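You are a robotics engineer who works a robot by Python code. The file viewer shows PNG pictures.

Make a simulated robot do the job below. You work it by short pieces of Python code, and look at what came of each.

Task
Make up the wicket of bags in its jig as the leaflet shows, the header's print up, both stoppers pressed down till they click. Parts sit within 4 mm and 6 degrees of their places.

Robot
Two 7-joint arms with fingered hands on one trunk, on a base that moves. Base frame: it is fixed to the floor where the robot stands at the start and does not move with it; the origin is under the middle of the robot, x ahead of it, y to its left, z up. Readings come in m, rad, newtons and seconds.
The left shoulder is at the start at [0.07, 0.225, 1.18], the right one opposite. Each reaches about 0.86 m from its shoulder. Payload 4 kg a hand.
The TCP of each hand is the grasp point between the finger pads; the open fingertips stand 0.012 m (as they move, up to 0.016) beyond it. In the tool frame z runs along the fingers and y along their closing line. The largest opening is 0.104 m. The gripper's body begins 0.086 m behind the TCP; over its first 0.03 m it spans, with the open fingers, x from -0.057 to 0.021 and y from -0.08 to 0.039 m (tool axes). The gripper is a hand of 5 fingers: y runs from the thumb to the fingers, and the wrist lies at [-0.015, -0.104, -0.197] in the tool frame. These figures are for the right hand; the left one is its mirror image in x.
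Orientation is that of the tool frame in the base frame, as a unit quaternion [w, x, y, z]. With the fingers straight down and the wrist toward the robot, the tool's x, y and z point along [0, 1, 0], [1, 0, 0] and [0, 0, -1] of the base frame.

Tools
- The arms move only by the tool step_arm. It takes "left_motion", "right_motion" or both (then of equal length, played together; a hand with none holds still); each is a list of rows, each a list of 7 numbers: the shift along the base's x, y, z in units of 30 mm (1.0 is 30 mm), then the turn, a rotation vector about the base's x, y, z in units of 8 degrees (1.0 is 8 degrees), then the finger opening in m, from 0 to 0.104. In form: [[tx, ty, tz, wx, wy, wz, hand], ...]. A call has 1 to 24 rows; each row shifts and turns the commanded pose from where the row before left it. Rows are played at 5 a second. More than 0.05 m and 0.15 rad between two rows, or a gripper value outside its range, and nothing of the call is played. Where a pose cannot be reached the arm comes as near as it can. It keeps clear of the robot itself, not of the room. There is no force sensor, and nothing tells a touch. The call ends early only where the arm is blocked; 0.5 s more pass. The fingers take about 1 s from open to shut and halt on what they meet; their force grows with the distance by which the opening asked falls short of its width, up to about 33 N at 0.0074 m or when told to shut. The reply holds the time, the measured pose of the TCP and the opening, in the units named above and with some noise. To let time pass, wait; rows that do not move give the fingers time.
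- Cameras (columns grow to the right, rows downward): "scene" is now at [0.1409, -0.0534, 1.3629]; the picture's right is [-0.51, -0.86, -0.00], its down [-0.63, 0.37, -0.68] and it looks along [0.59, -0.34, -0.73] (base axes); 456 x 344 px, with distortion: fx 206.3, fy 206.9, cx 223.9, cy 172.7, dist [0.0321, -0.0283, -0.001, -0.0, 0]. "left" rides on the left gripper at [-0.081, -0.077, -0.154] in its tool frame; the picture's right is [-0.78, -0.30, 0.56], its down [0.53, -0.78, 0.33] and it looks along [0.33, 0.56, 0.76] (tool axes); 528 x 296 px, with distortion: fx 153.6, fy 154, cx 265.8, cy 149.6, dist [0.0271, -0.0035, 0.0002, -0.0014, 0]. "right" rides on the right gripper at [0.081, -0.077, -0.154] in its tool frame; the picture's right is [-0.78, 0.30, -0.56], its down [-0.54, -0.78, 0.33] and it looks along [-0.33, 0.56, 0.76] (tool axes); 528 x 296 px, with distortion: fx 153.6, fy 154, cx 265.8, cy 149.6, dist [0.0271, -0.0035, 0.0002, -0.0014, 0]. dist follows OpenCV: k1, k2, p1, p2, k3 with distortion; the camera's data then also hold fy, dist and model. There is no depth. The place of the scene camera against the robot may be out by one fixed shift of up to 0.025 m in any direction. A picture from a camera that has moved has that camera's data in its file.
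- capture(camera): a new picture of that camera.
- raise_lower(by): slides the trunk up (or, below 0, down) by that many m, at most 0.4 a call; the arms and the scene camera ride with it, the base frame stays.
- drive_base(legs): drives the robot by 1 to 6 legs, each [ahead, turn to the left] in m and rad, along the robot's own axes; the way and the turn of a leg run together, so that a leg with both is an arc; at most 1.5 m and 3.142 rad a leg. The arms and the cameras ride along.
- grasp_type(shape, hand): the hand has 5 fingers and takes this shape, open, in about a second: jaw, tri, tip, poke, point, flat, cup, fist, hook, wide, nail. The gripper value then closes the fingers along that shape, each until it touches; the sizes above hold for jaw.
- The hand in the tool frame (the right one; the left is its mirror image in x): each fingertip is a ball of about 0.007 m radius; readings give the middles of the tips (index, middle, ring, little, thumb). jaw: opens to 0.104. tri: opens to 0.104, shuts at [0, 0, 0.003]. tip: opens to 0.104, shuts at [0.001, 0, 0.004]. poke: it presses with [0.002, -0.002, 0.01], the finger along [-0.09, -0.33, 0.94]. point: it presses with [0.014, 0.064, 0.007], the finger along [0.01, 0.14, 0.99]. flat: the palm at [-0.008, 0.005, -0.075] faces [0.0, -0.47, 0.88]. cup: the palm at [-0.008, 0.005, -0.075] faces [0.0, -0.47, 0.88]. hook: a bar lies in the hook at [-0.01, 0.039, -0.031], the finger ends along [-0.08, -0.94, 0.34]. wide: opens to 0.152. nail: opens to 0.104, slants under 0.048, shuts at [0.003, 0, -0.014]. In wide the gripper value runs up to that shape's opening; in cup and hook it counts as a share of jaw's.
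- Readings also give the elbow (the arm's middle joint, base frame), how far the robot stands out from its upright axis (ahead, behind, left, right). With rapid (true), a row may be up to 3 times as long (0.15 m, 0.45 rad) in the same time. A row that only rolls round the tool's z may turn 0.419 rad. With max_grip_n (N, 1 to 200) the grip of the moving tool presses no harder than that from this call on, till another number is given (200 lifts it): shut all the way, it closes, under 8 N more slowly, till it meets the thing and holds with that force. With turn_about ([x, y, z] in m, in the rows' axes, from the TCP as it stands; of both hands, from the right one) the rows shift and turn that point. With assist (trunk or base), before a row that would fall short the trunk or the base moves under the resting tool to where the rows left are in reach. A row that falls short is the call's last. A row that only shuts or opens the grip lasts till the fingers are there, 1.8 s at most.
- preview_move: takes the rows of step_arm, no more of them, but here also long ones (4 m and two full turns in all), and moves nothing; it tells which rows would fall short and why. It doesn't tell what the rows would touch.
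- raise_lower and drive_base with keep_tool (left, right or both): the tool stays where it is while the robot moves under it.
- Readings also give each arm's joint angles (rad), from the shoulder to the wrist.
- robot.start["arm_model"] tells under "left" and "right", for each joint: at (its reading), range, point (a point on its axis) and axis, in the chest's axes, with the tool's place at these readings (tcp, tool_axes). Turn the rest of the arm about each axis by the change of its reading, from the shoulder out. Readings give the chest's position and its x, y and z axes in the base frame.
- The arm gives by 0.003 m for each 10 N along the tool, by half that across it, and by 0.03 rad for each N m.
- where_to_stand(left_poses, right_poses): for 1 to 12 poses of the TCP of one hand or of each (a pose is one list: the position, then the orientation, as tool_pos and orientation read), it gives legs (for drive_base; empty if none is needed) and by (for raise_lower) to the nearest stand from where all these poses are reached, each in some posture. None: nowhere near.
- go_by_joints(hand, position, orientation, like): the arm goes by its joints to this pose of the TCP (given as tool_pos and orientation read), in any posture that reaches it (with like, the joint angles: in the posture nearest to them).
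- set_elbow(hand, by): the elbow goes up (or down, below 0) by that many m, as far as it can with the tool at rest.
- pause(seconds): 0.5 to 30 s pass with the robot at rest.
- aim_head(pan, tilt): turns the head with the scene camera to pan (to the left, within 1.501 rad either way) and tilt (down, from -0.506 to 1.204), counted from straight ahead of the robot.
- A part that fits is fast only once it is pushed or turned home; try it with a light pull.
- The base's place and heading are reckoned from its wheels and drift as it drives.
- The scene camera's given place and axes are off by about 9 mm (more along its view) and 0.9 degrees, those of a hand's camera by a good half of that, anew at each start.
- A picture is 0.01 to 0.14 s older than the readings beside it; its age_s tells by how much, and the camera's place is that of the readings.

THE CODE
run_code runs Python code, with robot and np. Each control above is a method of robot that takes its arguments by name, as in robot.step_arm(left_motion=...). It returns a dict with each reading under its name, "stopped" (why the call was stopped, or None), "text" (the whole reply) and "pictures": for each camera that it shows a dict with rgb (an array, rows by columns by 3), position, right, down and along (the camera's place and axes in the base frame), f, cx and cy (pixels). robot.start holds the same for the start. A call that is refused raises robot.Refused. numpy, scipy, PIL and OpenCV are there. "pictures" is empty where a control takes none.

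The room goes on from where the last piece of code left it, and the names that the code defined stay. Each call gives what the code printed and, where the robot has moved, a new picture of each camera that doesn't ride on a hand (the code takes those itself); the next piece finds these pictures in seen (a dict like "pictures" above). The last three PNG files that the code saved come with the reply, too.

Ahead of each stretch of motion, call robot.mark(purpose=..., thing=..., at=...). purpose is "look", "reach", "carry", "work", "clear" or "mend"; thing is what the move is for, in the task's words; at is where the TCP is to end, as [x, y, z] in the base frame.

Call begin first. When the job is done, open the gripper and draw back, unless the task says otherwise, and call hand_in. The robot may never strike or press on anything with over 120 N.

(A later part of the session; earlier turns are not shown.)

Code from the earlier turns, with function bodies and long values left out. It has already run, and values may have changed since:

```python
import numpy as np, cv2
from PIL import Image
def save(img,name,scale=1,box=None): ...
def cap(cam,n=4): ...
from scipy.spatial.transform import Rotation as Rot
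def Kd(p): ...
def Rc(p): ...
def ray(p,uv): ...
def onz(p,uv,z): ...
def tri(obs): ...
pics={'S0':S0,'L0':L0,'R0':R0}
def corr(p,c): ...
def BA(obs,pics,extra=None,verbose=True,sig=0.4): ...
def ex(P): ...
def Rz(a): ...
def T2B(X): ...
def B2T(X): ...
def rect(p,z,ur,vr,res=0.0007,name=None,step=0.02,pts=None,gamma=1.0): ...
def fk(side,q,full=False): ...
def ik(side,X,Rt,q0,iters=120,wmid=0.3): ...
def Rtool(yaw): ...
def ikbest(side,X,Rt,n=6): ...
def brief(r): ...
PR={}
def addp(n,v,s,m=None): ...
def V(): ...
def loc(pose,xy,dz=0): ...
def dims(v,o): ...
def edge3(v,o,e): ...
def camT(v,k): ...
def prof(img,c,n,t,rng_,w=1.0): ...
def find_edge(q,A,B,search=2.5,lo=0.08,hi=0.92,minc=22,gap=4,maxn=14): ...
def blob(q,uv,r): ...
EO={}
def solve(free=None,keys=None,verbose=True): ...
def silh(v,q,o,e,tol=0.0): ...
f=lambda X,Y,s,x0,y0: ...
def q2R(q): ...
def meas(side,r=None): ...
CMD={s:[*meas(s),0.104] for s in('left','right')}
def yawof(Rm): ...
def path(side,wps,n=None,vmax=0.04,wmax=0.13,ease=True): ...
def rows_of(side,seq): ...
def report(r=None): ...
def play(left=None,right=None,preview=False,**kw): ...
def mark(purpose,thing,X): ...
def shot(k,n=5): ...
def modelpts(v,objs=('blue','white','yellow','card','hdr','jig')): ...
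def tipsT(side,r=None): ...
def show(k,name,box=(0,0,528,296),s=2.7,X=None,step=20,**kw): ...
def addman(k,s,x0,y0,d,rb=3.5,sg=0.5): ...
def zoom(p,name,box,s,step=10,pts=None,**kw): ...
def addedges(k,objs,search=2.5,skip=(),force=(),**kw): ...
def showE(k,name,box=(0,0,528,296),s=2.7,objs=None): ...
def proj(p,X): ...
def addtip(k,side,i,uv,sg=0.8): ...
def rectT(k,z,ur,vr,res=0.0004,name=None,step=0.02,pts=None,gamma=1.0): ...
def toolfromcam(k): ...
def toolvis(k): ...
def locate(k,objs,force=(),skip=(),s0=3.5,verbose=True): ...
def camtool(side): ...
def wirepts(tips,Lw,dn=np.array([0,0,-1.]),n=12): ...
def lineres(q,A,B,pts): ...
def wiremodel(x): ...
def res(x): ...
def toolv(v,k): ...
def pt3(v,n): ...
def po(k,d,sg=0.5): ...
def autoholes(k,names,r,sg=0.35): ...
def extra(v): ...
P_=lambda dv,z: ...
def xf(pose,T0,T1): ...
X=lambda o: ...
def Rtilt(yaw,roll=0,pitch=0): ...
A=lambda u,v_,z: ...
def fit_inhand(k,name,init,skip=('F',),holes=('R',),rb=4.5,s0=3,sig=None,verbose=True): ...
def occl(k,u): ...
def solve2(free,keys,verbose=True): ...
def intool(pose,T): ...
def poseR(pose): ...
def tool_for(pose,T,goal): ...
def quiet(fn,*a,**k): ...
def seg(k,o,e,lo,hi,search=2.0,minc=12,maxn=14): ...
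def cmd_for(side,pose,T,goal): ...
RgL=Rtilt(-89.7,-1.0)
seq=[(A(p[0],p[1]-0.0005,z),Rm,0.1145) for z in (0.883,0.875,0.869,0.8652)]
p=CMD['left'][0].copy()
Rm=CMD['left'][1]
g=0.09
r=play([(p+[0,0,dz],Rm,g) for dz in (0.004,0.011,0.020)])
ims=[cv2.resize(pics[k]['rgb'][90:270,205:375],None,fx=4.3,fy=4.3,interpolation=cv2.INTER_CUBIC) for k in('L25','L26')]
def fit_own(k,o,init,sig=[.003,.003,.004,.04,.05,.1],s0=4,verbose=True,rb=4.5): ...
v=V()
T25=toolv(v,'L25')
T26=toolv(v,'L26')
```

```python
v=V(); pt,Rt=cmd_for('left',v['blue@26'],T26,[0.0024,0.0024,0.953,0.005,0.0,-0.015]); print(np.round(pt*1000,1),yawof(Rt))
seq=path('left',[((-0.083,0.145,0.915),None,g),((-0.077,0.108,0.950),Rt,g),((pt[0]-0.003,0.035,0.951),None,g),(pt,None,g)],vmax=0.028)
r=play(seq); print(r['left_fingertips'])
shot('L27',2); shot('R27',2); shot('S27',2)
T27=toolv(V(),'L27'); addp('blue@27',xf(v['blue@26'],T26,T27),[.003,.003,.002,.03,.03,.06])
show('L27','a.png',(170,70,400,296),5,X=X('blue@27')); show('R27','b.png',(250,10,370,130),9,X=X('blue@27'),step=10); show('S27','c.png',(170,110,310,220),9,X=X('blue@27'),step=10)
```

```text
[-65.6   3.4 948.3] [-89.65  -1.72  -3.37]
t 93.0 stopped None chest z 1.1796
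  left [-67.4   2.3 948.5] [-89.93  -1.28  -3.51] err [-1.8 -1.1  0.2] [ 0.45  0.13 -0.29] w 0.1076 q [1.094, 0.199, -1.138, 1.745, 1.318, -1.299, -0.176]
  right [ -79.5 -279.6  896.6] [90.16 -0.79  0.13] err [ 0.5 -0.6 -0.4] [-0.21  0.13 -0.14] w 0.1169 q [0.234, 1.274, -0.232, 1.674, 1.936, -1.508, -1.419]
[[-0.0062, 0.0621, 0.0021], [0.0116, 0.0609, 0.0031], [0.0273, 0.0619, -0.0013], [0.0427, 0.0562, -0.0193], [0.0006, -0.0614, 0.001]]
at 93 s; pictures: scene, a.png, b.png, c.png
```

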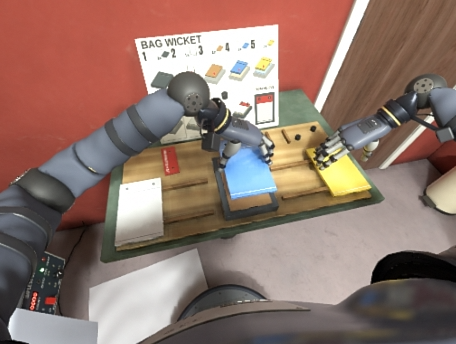

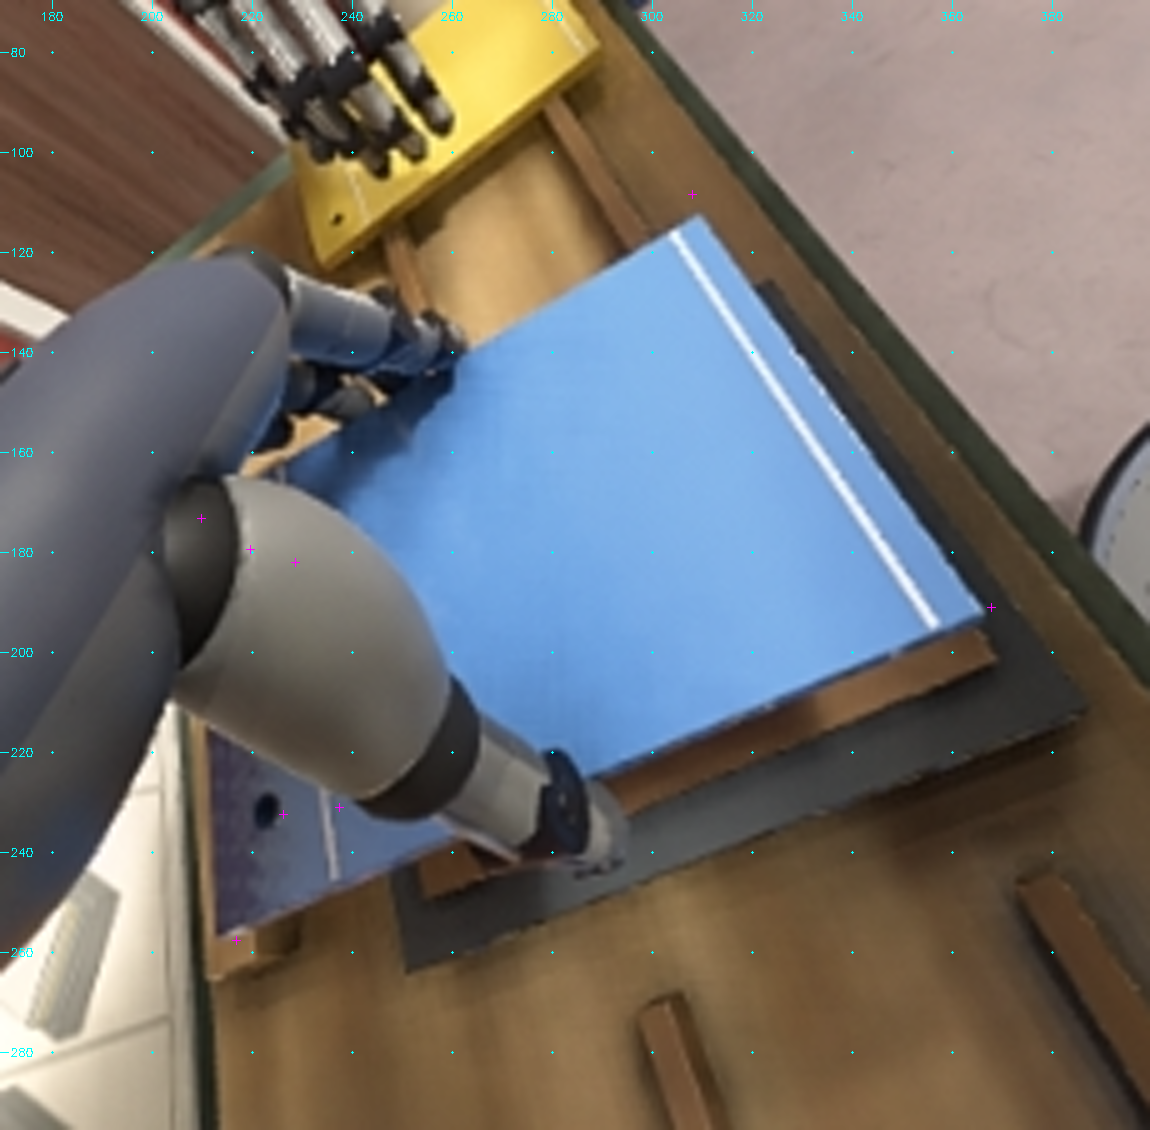

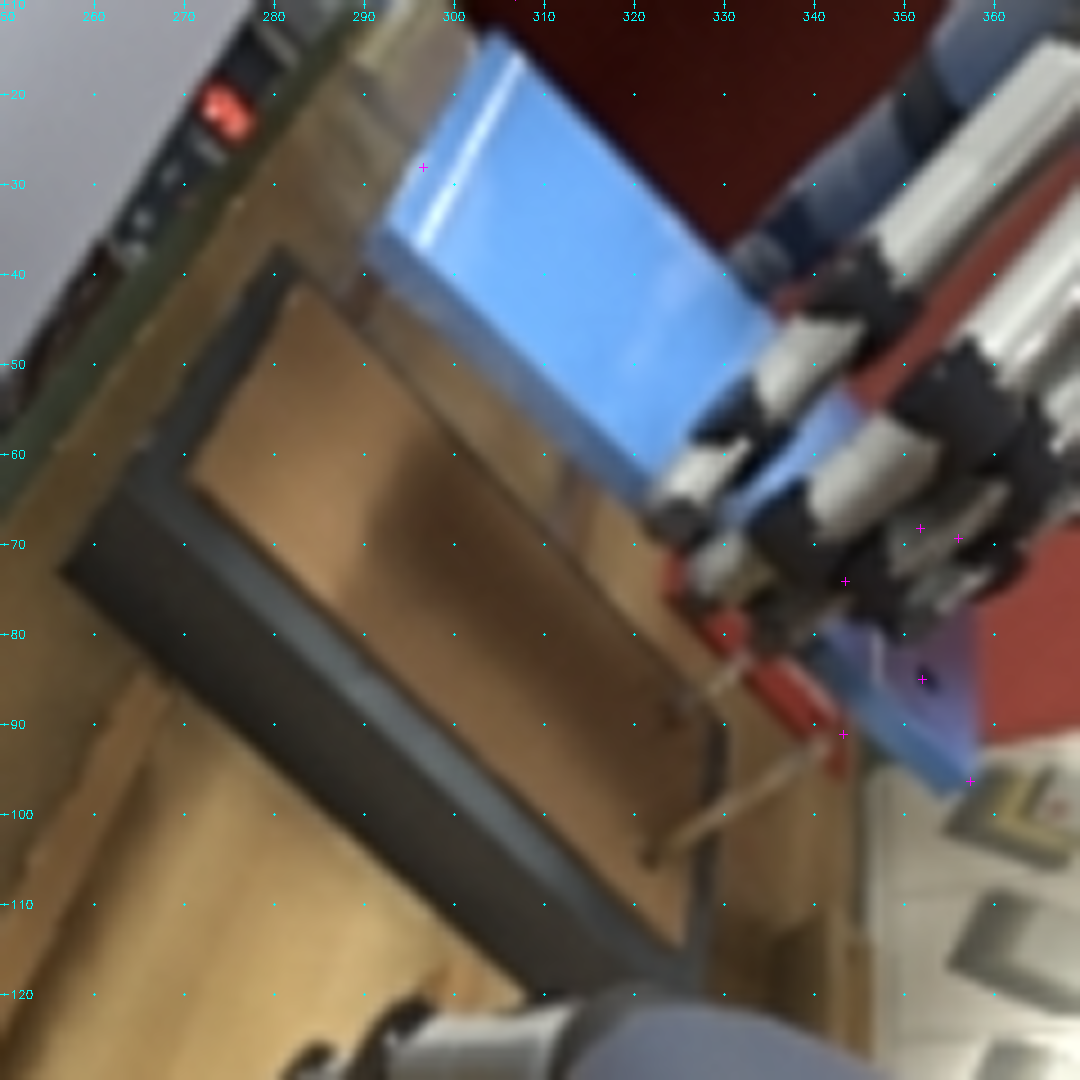

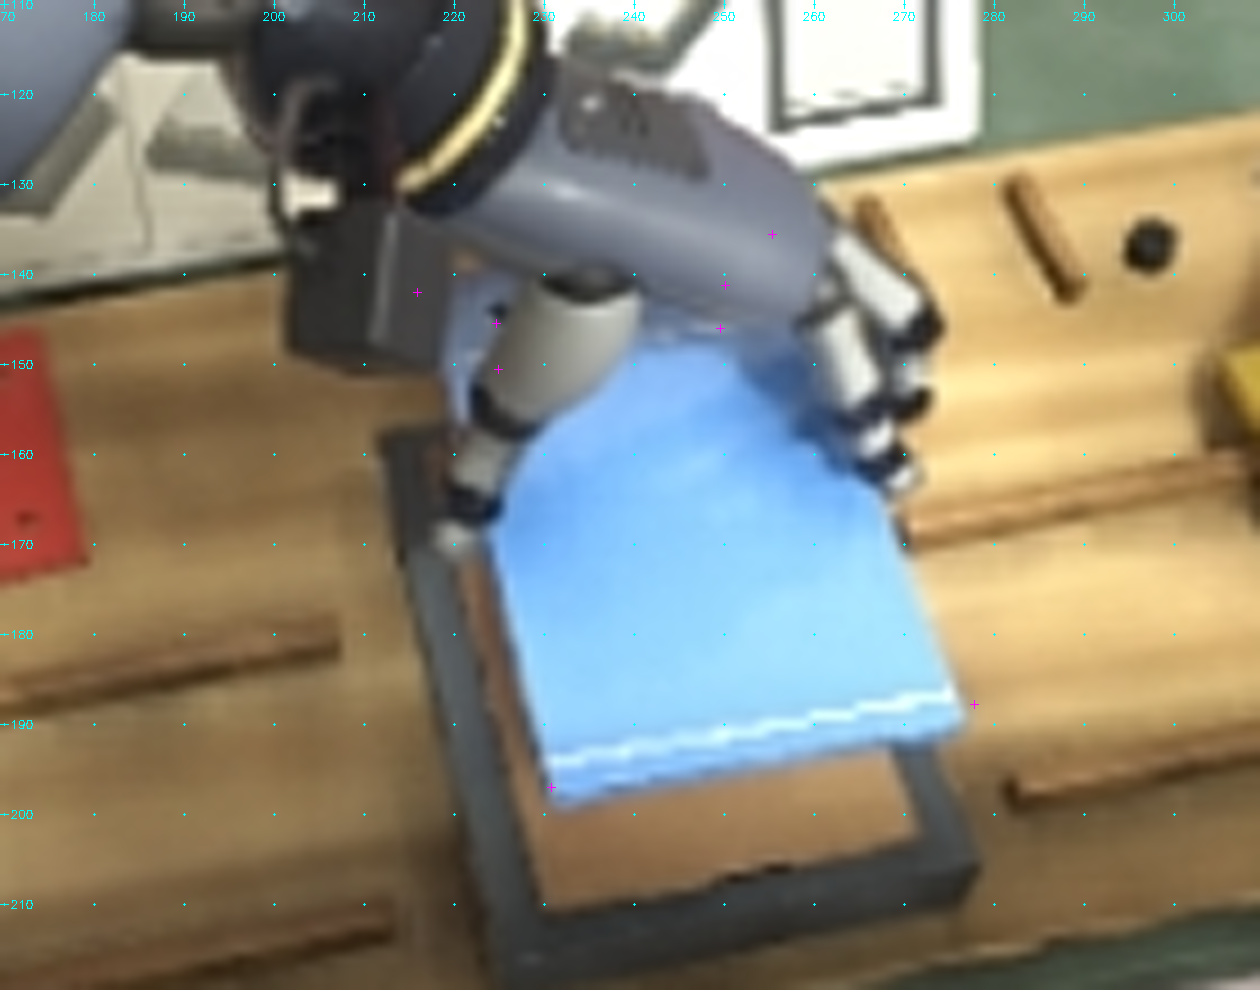

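```python
# card as placed
addp('card@j',[0.0024,0.0024,0.8803,0.003],[.003,.003,.001,.03]); addp('yellow@1',V()['yellow']+[0,-0.005,0,0],[.004,.004,.0002,.03])
for k in('R24','S24','R27','L27','S27'): addp('j'+k,np.zeros(6),([.001]*3+[.002]*3) if k[0]!='S' else ([.0005]*3+[.001]*3))
for it in range(3):
    s_=3 if it==0 else 1.75
    addedges('S24',('jig',),2); addedges('S24',('card@j',),2,force=[('card@j',e) for e in 'FLR'],skip=[('card@j','N')]); seg('S24','yellow@1','F',.05,.3,s_)
    seg('R24','jig','R',.05,.95,s_); seg('R24','jig','F',.4,.95,s_); seg('R24','card@j','R',.05,.95,s_); seg('R24','card@j','F',.05,.95,s_)
    seg('R24','yellow@1','N',.05,.95,s_); seg('R24','yellow@1','L',.05,.8,s_); seg('R24','yellow@1','R',.55,.95,s_); seg('R24','yellow@1','F',.8,.97,s_)
    solve2(['card@j','yellow@1','jR24','jS24'],['R24','S24'],it==2)
o='blue@27'; PR[o][0][:]+=[0,0,0.003,0,0.02,-0.08]; PR[o][1][:]=PR[o][0]; PR[o][2][:]=[.005,.005,.005,.05,.08,.1]
for it in range(4):
    s_=3.5 if it<2 else 1.75; k='L27'
    seg(k,o,'N',.05,.95,s_); seg(k,o,'R',.62,.97,s_); seg(k,o,'L',.03,.42,s_); seg(k,o,'F',.03,.3,s_); autoholes(k,[o+'.L'],4.5,.4)
    seg(k,'jig','L',.05,.95,s_); seg(k,'jig','N',.5,.95,2); seg(k,'jig','F',.02,.15,2); seg(k,'card@j','L',.05,.45,2); autoholes(k,['yellow@1.L'],2.5); seg(k,'yellow@1','F',.05,.6,2)
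    k='R27'
    seg(k,'jig','R',.05,.95,2); seg(k,'jig','F',.4,.95,2); seg(k,'card@j','R',.05,.95,2); seg(k,'yellow@1','N',.05,.95,2); seg(k,'yellow@1','L',.05,.8,2); seg(k,'yellow@1','R',.55,.95,2)
    seg(k,o,'L',.03,.35,s_); seg(k,o,'F',.65,.95,s_); seg(k,o,'R',.6,.95,2); autoholes(k,[o+'.R'],2.2,.35)
    k='S27'
    addedges(k,('white',),2); seg(k,'jig','R',.5,.95,2); seg(k,o,'R',.62,.97,s_); seg(k,o,'L',.03,.4,s_); autoholes(k,[o+'.L'],1.8,.35)
    solve2([o,'jR27','jL27','jS27'],['R27','L27','S27'],it==3)
v=V(); T27=toolv(v,'L27'); print(np.round(T27[0]*1000,1),yawof(T27[1])); print('holes bottom',np.round(loc(v[o],[(0,.035),(0,-.035)],-0.007)*1000,1),'tips',np.round([v['wL']*1000,v['wR']*1000],1)); print(np.round(intool(v[o],T27)*1000,1))
showE('L27','a.png',(170,70,400,296),5); showE('R27','b.png',(250,10,370,130),9)
```

```text
R24 jigR:-0.1/0.1 jigF:0.1/0.2 card@jR:0.1/0.0 card@jF:-0.0/0.3 yellow@1N:-0.0/0.1 yellow@1L:-0.1/0.2 yellow@1R:-0.0/0.1 yellow@1F:-0.0/0.1
S24 jigF:0.0/0.1 jigR:0.1/0.1 card@jF:-0.0/0.1 card@jL:0.1/0.1 card@jR:0.1/0.0 yellow@1F:0.0/0.1
card@j [  2.5   2.9 881.8   4.2] +- [0.7 0.6 0.4 5.4]
yellow@1 [  -7.8 -277.4  872.1   11.5] +- [0.6 0.7 0.2 4.2]
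cost 8.4 n 157
L27 blue@27N:-0.1/0.1 blue@27R:-0.1/0.1 blue@27L:-0.0/0.2 blue@27F:-0.3/0.4 jigL:-0.3/0.5 jigN:-0.0/0.1 jigF:0.1/0.1 card@jL:0.2/0.1 yellow@1F:0.0/0.2 blue@27.L:(-1.2,-0.1) yellow@1.L:(-0.0,-0.4)
R27 jigR:0.2/0.2 jigF:1.3/0.0 card@jR:0.2/0.8 yellow@1N:0.1/0.1 yellow@1L:-0.1/0.4 yellow@1R:-0.1/0.1 blue@27L:0.1/0.1 blue@27F:0.1/0.0 blue@27R:-0.0/0.2 blue@27.R:(0.1,0.0)
S27 whiteF:-0.0/0.1 whiteL:0.0/0.1 jigR:-0.0/0.1 blue@27R:-0.0/0.0 blue@27L:-0.1/0.1 blue@27.L:(-0.3,-0.6)
blue@27 [ 3.20e+00  1.30e+00  9.59e+02 -9.00e-01  4.58e+01 -9.02e+01] +- [0.3 0.3 0.4 2.8 2.9 3.2]
cost 41.9 n 249
[-67.3   1.9 949.3] [-89.9   -1.54  -3.53]
holes bottom [[  3.8  36.5 953.6]
 [  3.9 -33.4 950.4]] tips [[  1.7  37.3 935.3]
 [  3.1 -32.6 935.2]]
[[ 69.7 -33.9 -16.5]
 [ 69.9  35.9 -11.4]
 [-80.9  -0.1   9.1]]
at 93 s; pictures: a.png, b.png
```

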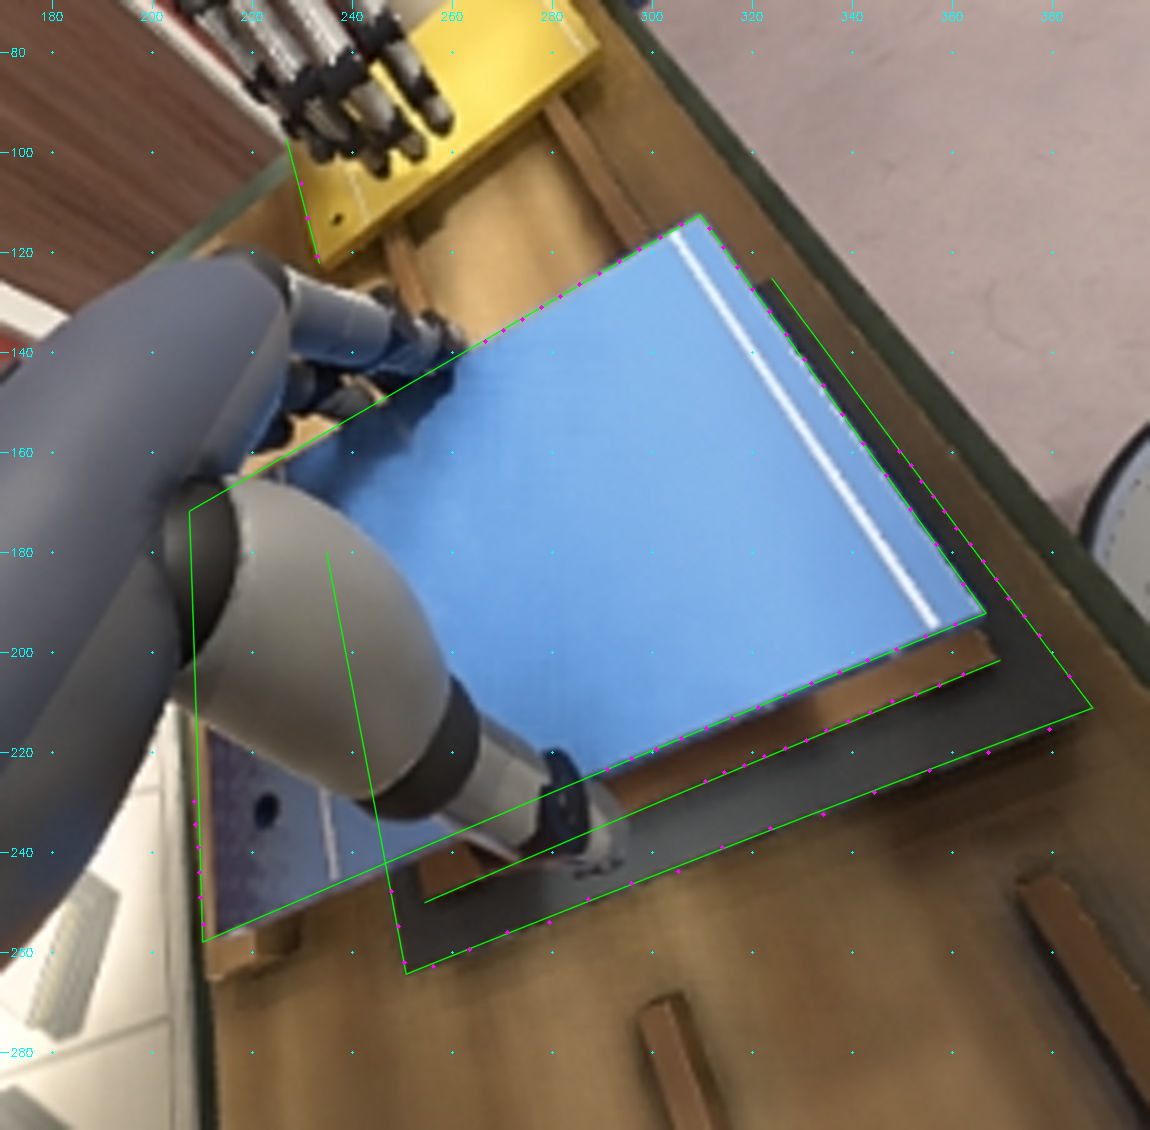

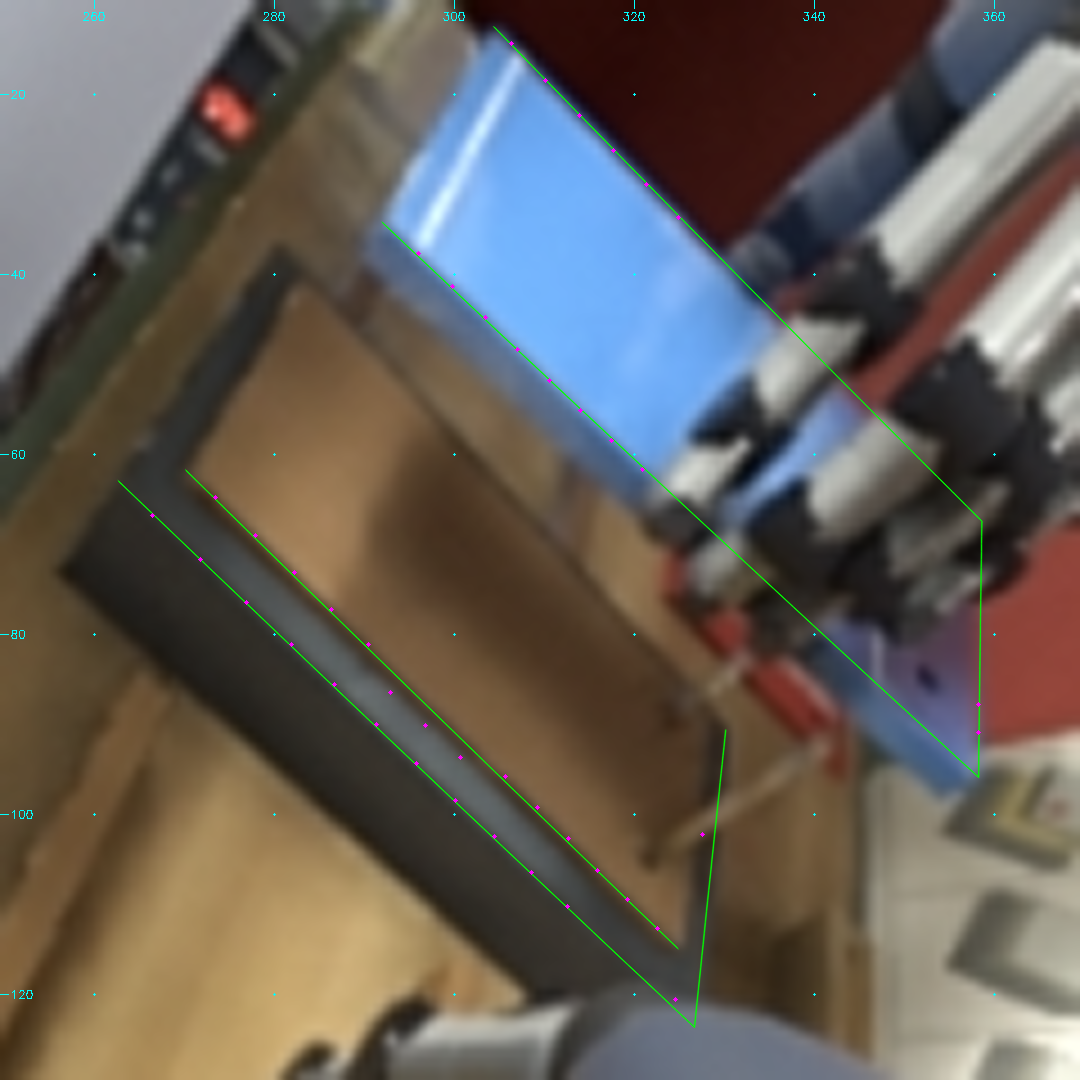

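```python
del EO['L27'][o,'F'],EO['R27']['jig','F']
solve2([o,'jR27','jL27','jS27'],['R27','L27','S27'],False); v=V(); T27=toolv(v,'L27'); print(np.round(v[o]*1000,1))
seq=[]
for z,ro,pit in ((0.953,0.035,-0.075),(0.946,0.025,-0.055),(0.940,0.02,-0.05),(0.934,0.02,-0.05),(0.927,0.02,-0.05)):
    seq.append((*cmd_for('left',v[o],T27,[0.0024+0.007*pit+0.0003,0.0024-0.007*ro,z,0.006,ro,pit]),g))
r=play(seq); print(r['left_fingertips'])
shot('L28',2); shot('R28',2)
T28=toolv(V(),'L28'); addp('blue@28',xf(v[o],T27,T28),[.003,.003,.002,.03,.03,.06])
show('L28','a.png',(170,70,400,296),5,X=X('blue@28')[:4]); show('R28','b.png',(250,10,370,130),9,X=X('blue@28')[:4],step=10,gain=1.3)
```

```text
[ 3.200e+00  1.300e+00  9.576e+02  2.000e-01  4.060e+01 -8.170e+01]
t 94.4 stopped None chest z 1.1796
  left [-68.2   4.2 919.3] [-89.4   -2.8   -5.13] err [-1.6  0.3 -0.6] [ 0.09 -0.07 -0.13] w 0.1076 q [1.026, 0.223, -1.148, 1.733, 1.306, -1.241, -0.218]
  right [ -79.6 -279.3  896.6] [90.16 -0.9   0.15] err [ 0.4 -0.3 -0.4] [-0.1   0.15 -0.14] w 0.1169 q [0.234, 1.272, -0.232, 1.674, 1.936, -1.508, -1.419]
[[-0.0062, 0.0621, 0.0021], [0.0116, 0.0609, 0.0031], [0.0273, 0.0619, -0.0013], [0.0427, 0.0562, -0.0193], [-0.0003, -0.0608, 0.0009]]
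at 94 s; pictures: scene, a.png, b.png
```

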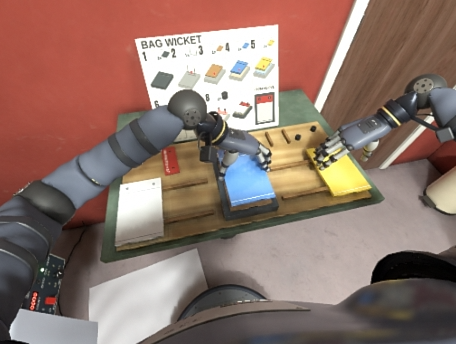

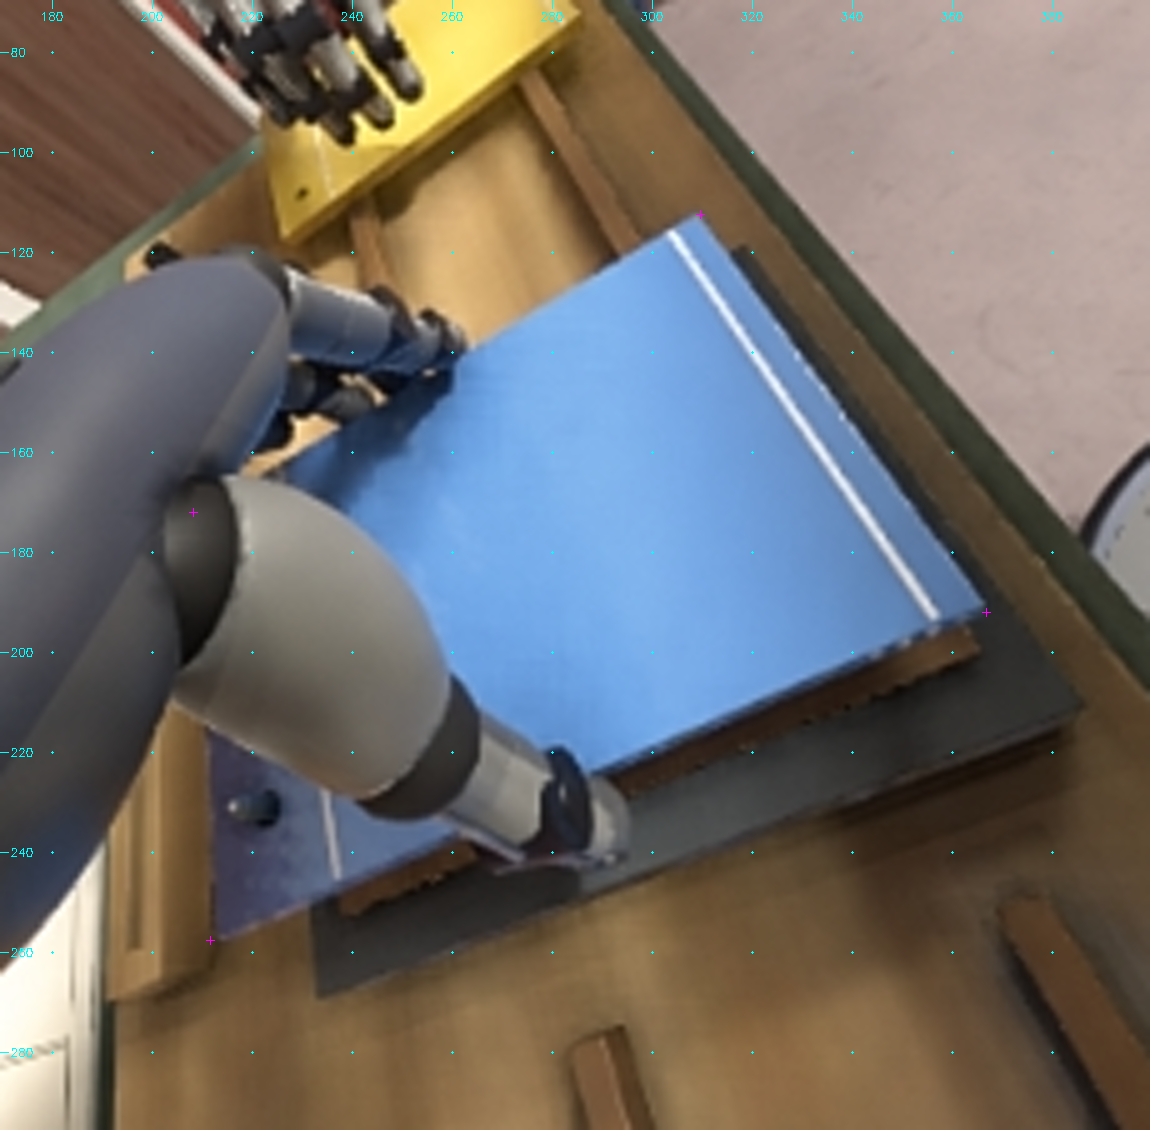

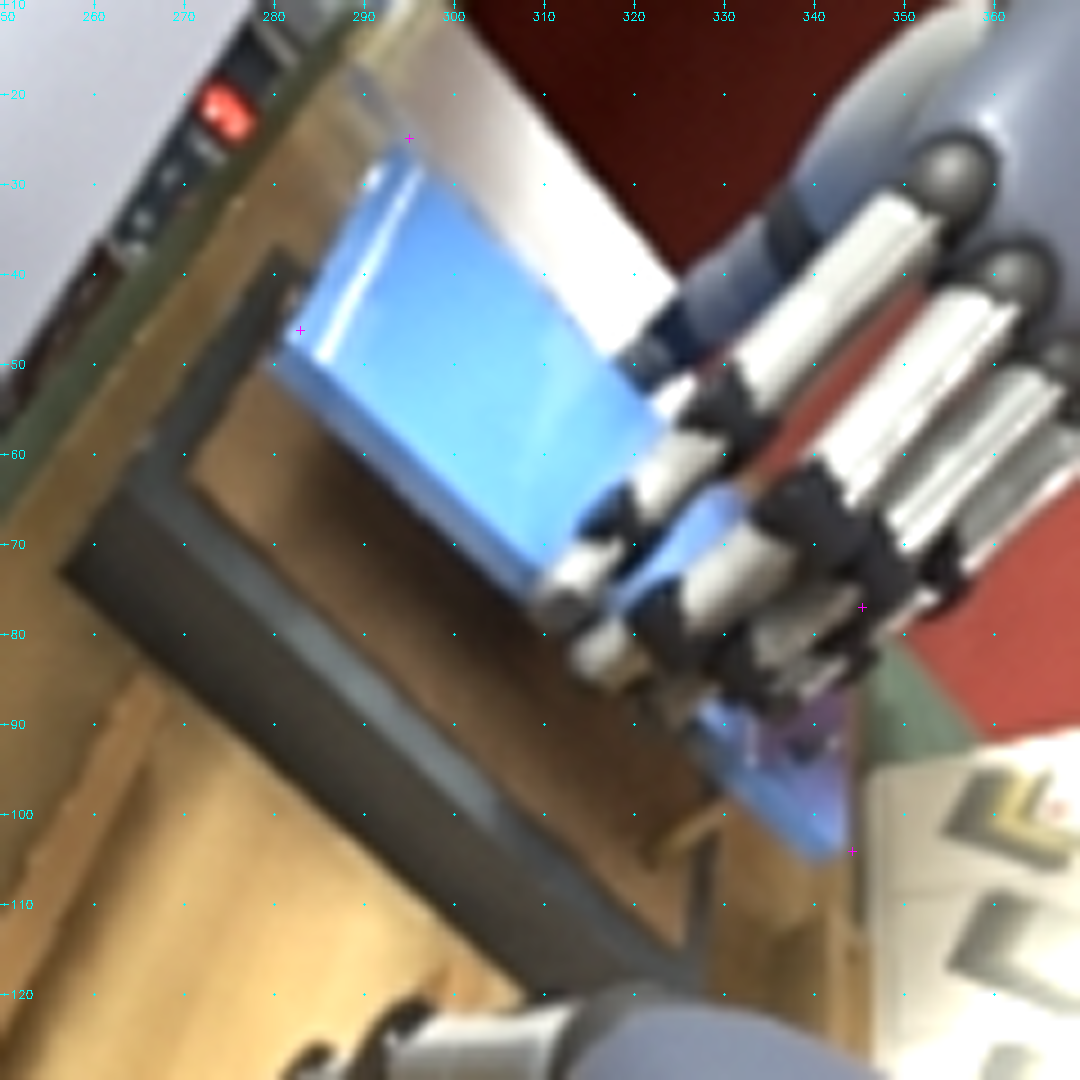

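```python
seq=[]
for z,ro,pit in ((0.919,0.02,-0.045),(0.910,0.02,-0.035),(0.902,0.02,-0.028),(0.8975,0.02,-0.025),(0.8955,0.02,-0.025)):
    seq.append((*cmd_for('left',v[o],T28 and toolv(v,'L27'),[0.0026,0.0022,z,0.006,ro,pit]),g)) if False else None
p,Rm,_=CMD['left']; H=np.array([0.0024,0.0024,0.927])
def about(p,Rm,c,rv): D=Rot.from_rotvec(np.radians(rv)).as_matrix(); return c+D@(p-c),D@Rm
seq=[]
for dz,a in ((-0.008,0.3),(-0.017,0.8),(-0.025,1.2),(-0.0295,1.4),(-0.0315,1.4)):
    p2,R2=about(p,Rm,H,[0,a,0]); seq.append((p2+[0.0005,0,dz],R2,g))
print(np.round(seq[-1][0]*1000,1),yawof(seq[-1][1]))
r=play(seq)
mark('clear','blue pack of bags',(-0.075,0.005,0.925))
p,Rm,_=CMD['left']
seq=[(p,Rm,0.112),(p,Rm,0.122),(p+[0,0,0.001],Rm,0.124),(p+[-0.001,0,0.012],Rm,0.124),(p+[-0.006,0.003,0.036],Rtilt(-89.7,-2,4),0.124)]
r=play(seq,max_grip_n=200)
shot('L29',2); shot('R29',2)
show('L29','a.png',(170,70,400,296),5,X=[]); show('R29','b.png',(250,10,370,130),9,X=[],step=10,gain=1.3)
```

```text
[-66.3   3.8 890.1] [-89.19  -2.87  -6.6 ]
t 95.9 stopped None chest z 1.1796
  left [-68.1   3.9 890.3] [-89.39  -2.6   -6.79] err [-1.8  0.1  0.2] [ 0.27  0.19 -0.21] w 0.1075 q [0.983, 0.22, -1.169, 1.682, 1.3, -1.211, -0.267]
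  right [ -79.6 -279.3  896.7] [90.16 -0.79  0.13] err [ 0.4 -0.3 -0.3] [-0.21  0.13 -0.14] w 0.1169 q [0.234, 1.272, -0.232, 1.674, 1.936, -1.508, -1.419]
t 102.4 stopped None chest z 1.1796
  left [-75.7   5.9 926.1] [-89.45  -2.07  -4.2 ] err [-3.4 -1.   0. ] [-0.09  0.19  0.18] w 0.1258 q [1.038, 0.223, -1.15, 1.772, 1.286, -1.264, -0.182]
  right [ -79.7 -279.4  896.7] [90.16 -0.9   0.15] err [ 0.3 -0.4 -0.3] [-0.1   0.15 -0.14] w 0.1169 q [0.234, 1.272, -0.232, 1.674, 1.936, -1.508, -1.419]
at 102 s; pictures: scene, a.png, b.png
```

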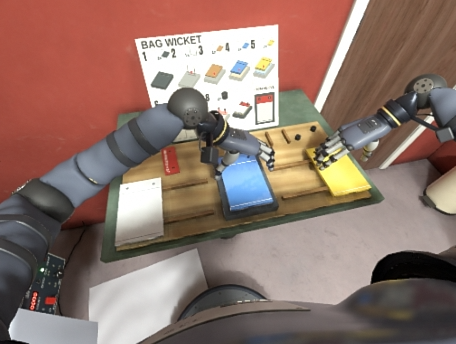

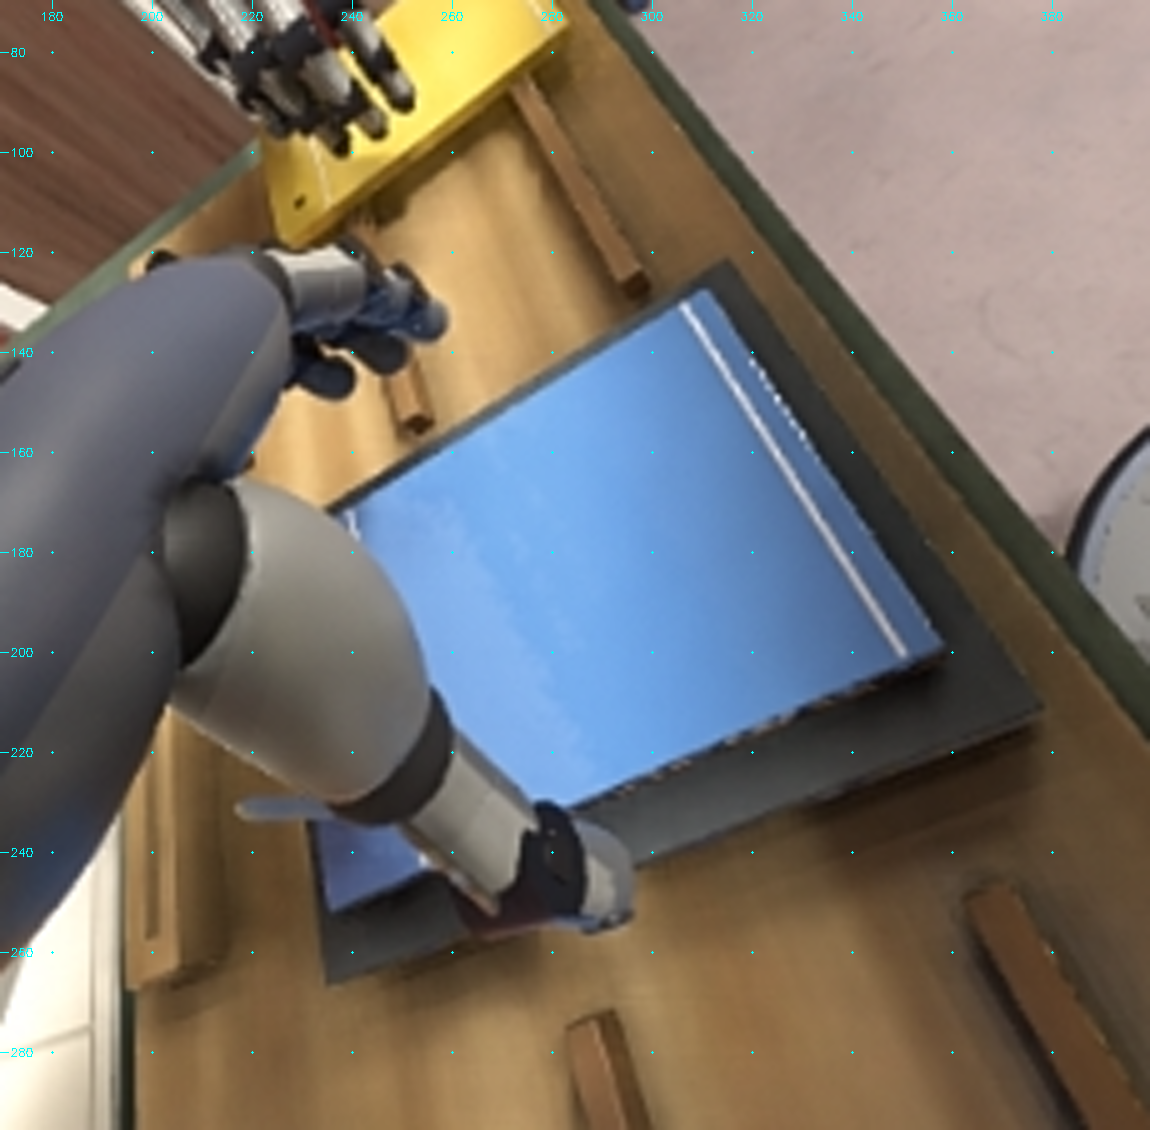

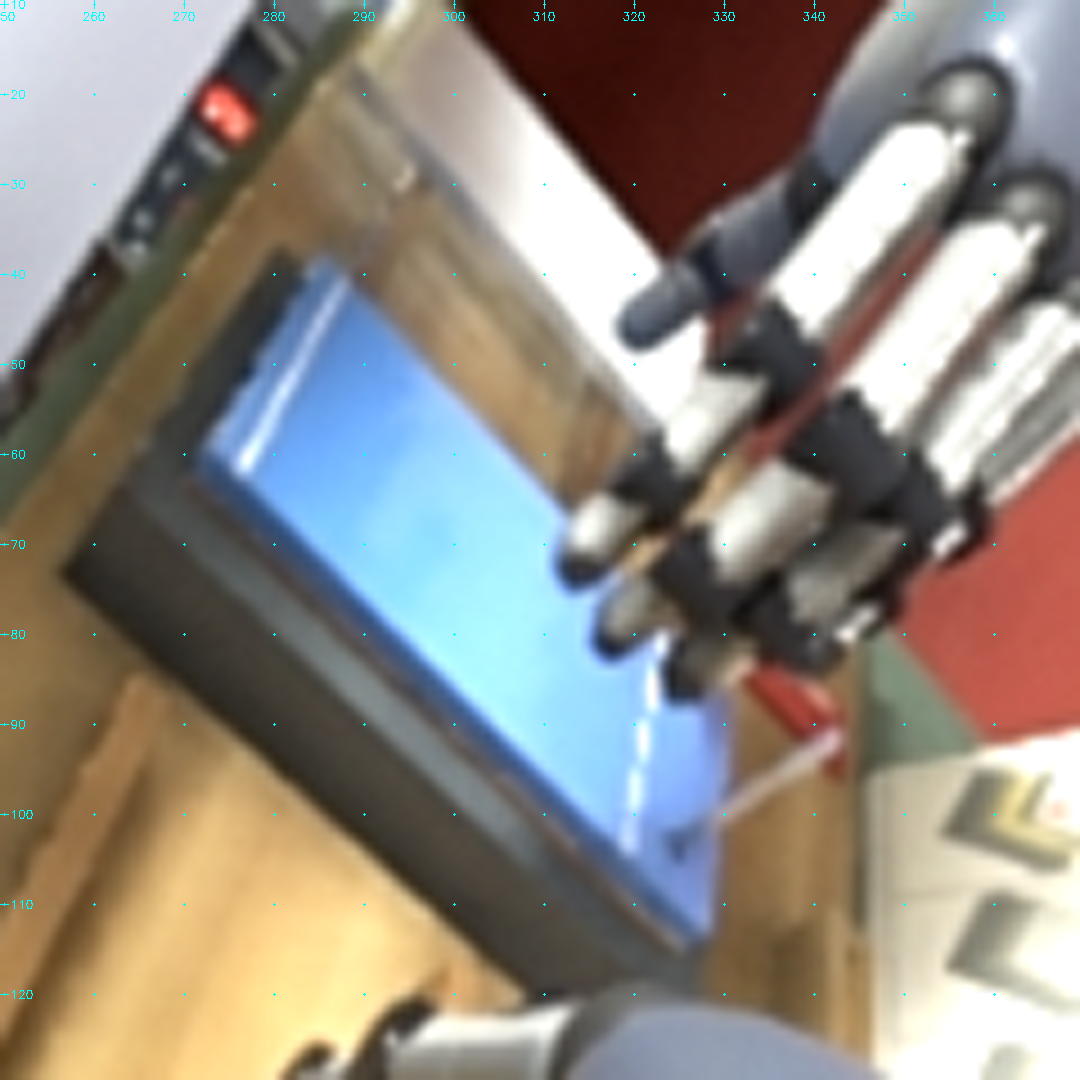

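```python
v=V(); Tr=toolv(v,'R27'); print(np.round(Tr[0]*1000,1),yawof(Tr[1]))
mark('reach','yellow pack of bags',(-0.0818,-0.2782,0.866))
sl=path('left',[((-0.082,0.05,0.942),None,0.124),((-0.09,0.245,0.935),RgL,0.118),((-0.091,0.2833,0.895),None,0.118)],vmax=0.036)
RgR=Rtilt(90.75,1.0); pr=np.array([-0.0813,-0.2782-(Tr[0][1]+0.279),0.8645])
print(pr,len(sl))
sr=[tuple(CMD['right'])]*(len(sl)-5)+[(A(pr[0],pr[1],z),RgR,0.118) for z in (0.891,0.882,0.874,0.868,0.8645)]
r=play(sl,sr)
if abs(meas('right')[0][2]-0.8645)<0.003:
    r=play(right=[(pr,RgR,w) for w in (0.106,0.09,0.09,0.09)],max_grip_n=6); print(r['right_fingertips'])
    shot('R30',2)
    mark('carry','yellow pack of bags',(-0.072,0.002,0.897))
    r=play(right=[(pr+[0,0,dz],RgR,g) for dz in (0.004,0.011,0.020)]); print(r['right_fingertips'])
shot('R31',2); shot('L31',2); shot('S31',2)
ims=[cv2.resize(pics[k]['rgb'][90:270,160:330],None,fx=4.3,fy=4.3,interpolation=cv2.INTER_CUBIC) for k in('R30','R31')]
Image.fromarray(np.hstack(ims)).save('a.png'); show('L31','b.png',(150,40,400,296),4.5,X=[v['wL'],v['wR']]+X('white')[:6]); show('S31','c.png',(190,130,330,230),9,X=[v['wL'],v['wR']],step=10)
```

```text
[ -80.6 -280.8  897.8] [90.25 -0.77  0.16]
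[-0.0813     -0.27637059  0.8645    ] 10
t 104.9 stopped None chest z 1.1803
  left [-93.5 282.8 896.3] [-89.73  -0.96  -0.19] err [-2.5 -0.5  1.3] [ 0.04  0.19 -0.03] w 0.1185 q [0.749, 1.042, -0.899, 2.112, 1.625, -1.18, -0.707]
  right [ -81.5 -275.3  864.9] [90.74 -0.9   0.14] err [-0.2  1.   0.4] [-0.1   0.16 -0.01] w 0.1169 q [0.201, 1.232, -0.255, 1.651, 1.894, -1.471, -1.466]
t 106.2 stopped None chest z 1.1803
  left [-93.7 282.5 896.6] [-89.84  -0.85  -0.21] err [-2.7 -0.8  1.6] [ 0.15  0.2  -0.14] w 0.1185 q [0.75, 1.04, -0.899, 2.114, 1.623, -1.182, -0.705]
  right [ -81.4 -276.7  866.2] [90.74 -1.02  0.16] err [-0.1 -0.3  1.7] [ 0.02  0.18 -0.01] w 0.1087 q [0.202, 1.232, -0.255, 1.651, 1.897, -1.475, -1.464]
[[0.0055, 0.0624, 0.0028], [-0.0107, 0.0611, 0.0019], [-0.0279, 0.059, -0.0001], [-0.042, 0.0522, -0.0176], [0.0002, -0.0616, -0.0001]]
t 107.3 stopped None chest z 1.1802
  left [-93.5 282.4 896.6] [-89.84  -0.85  -0.21] err [-2.5 -0.9  1.6] [ 0.15  0.2  -0.14] w 0.1185 q [0.75, 1.042, -0.899, 2.114, 1.623, -1.182, -0.705]
  right [ -81.9 -275.3  886.4] [90.74 -0.79  0.13] err [-0.6  1.   1.9] [-0.21  0.14 -0.01] w 0.1087 q [0.216, 1.257, -0.237, 1.676, 1.918, -1.494, -1.433]
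[[0.0062, 0.0606, 0.0015], [-0.0107, 0.0611, 0.0019], [-0.0282, 0.0601, -0.0007], [-0.0414, 0.0528, -0.0173], [0.001, -0.0619, -0.0005]]
at 107 s; pictures: scene, a.png, b.png, c.png
```

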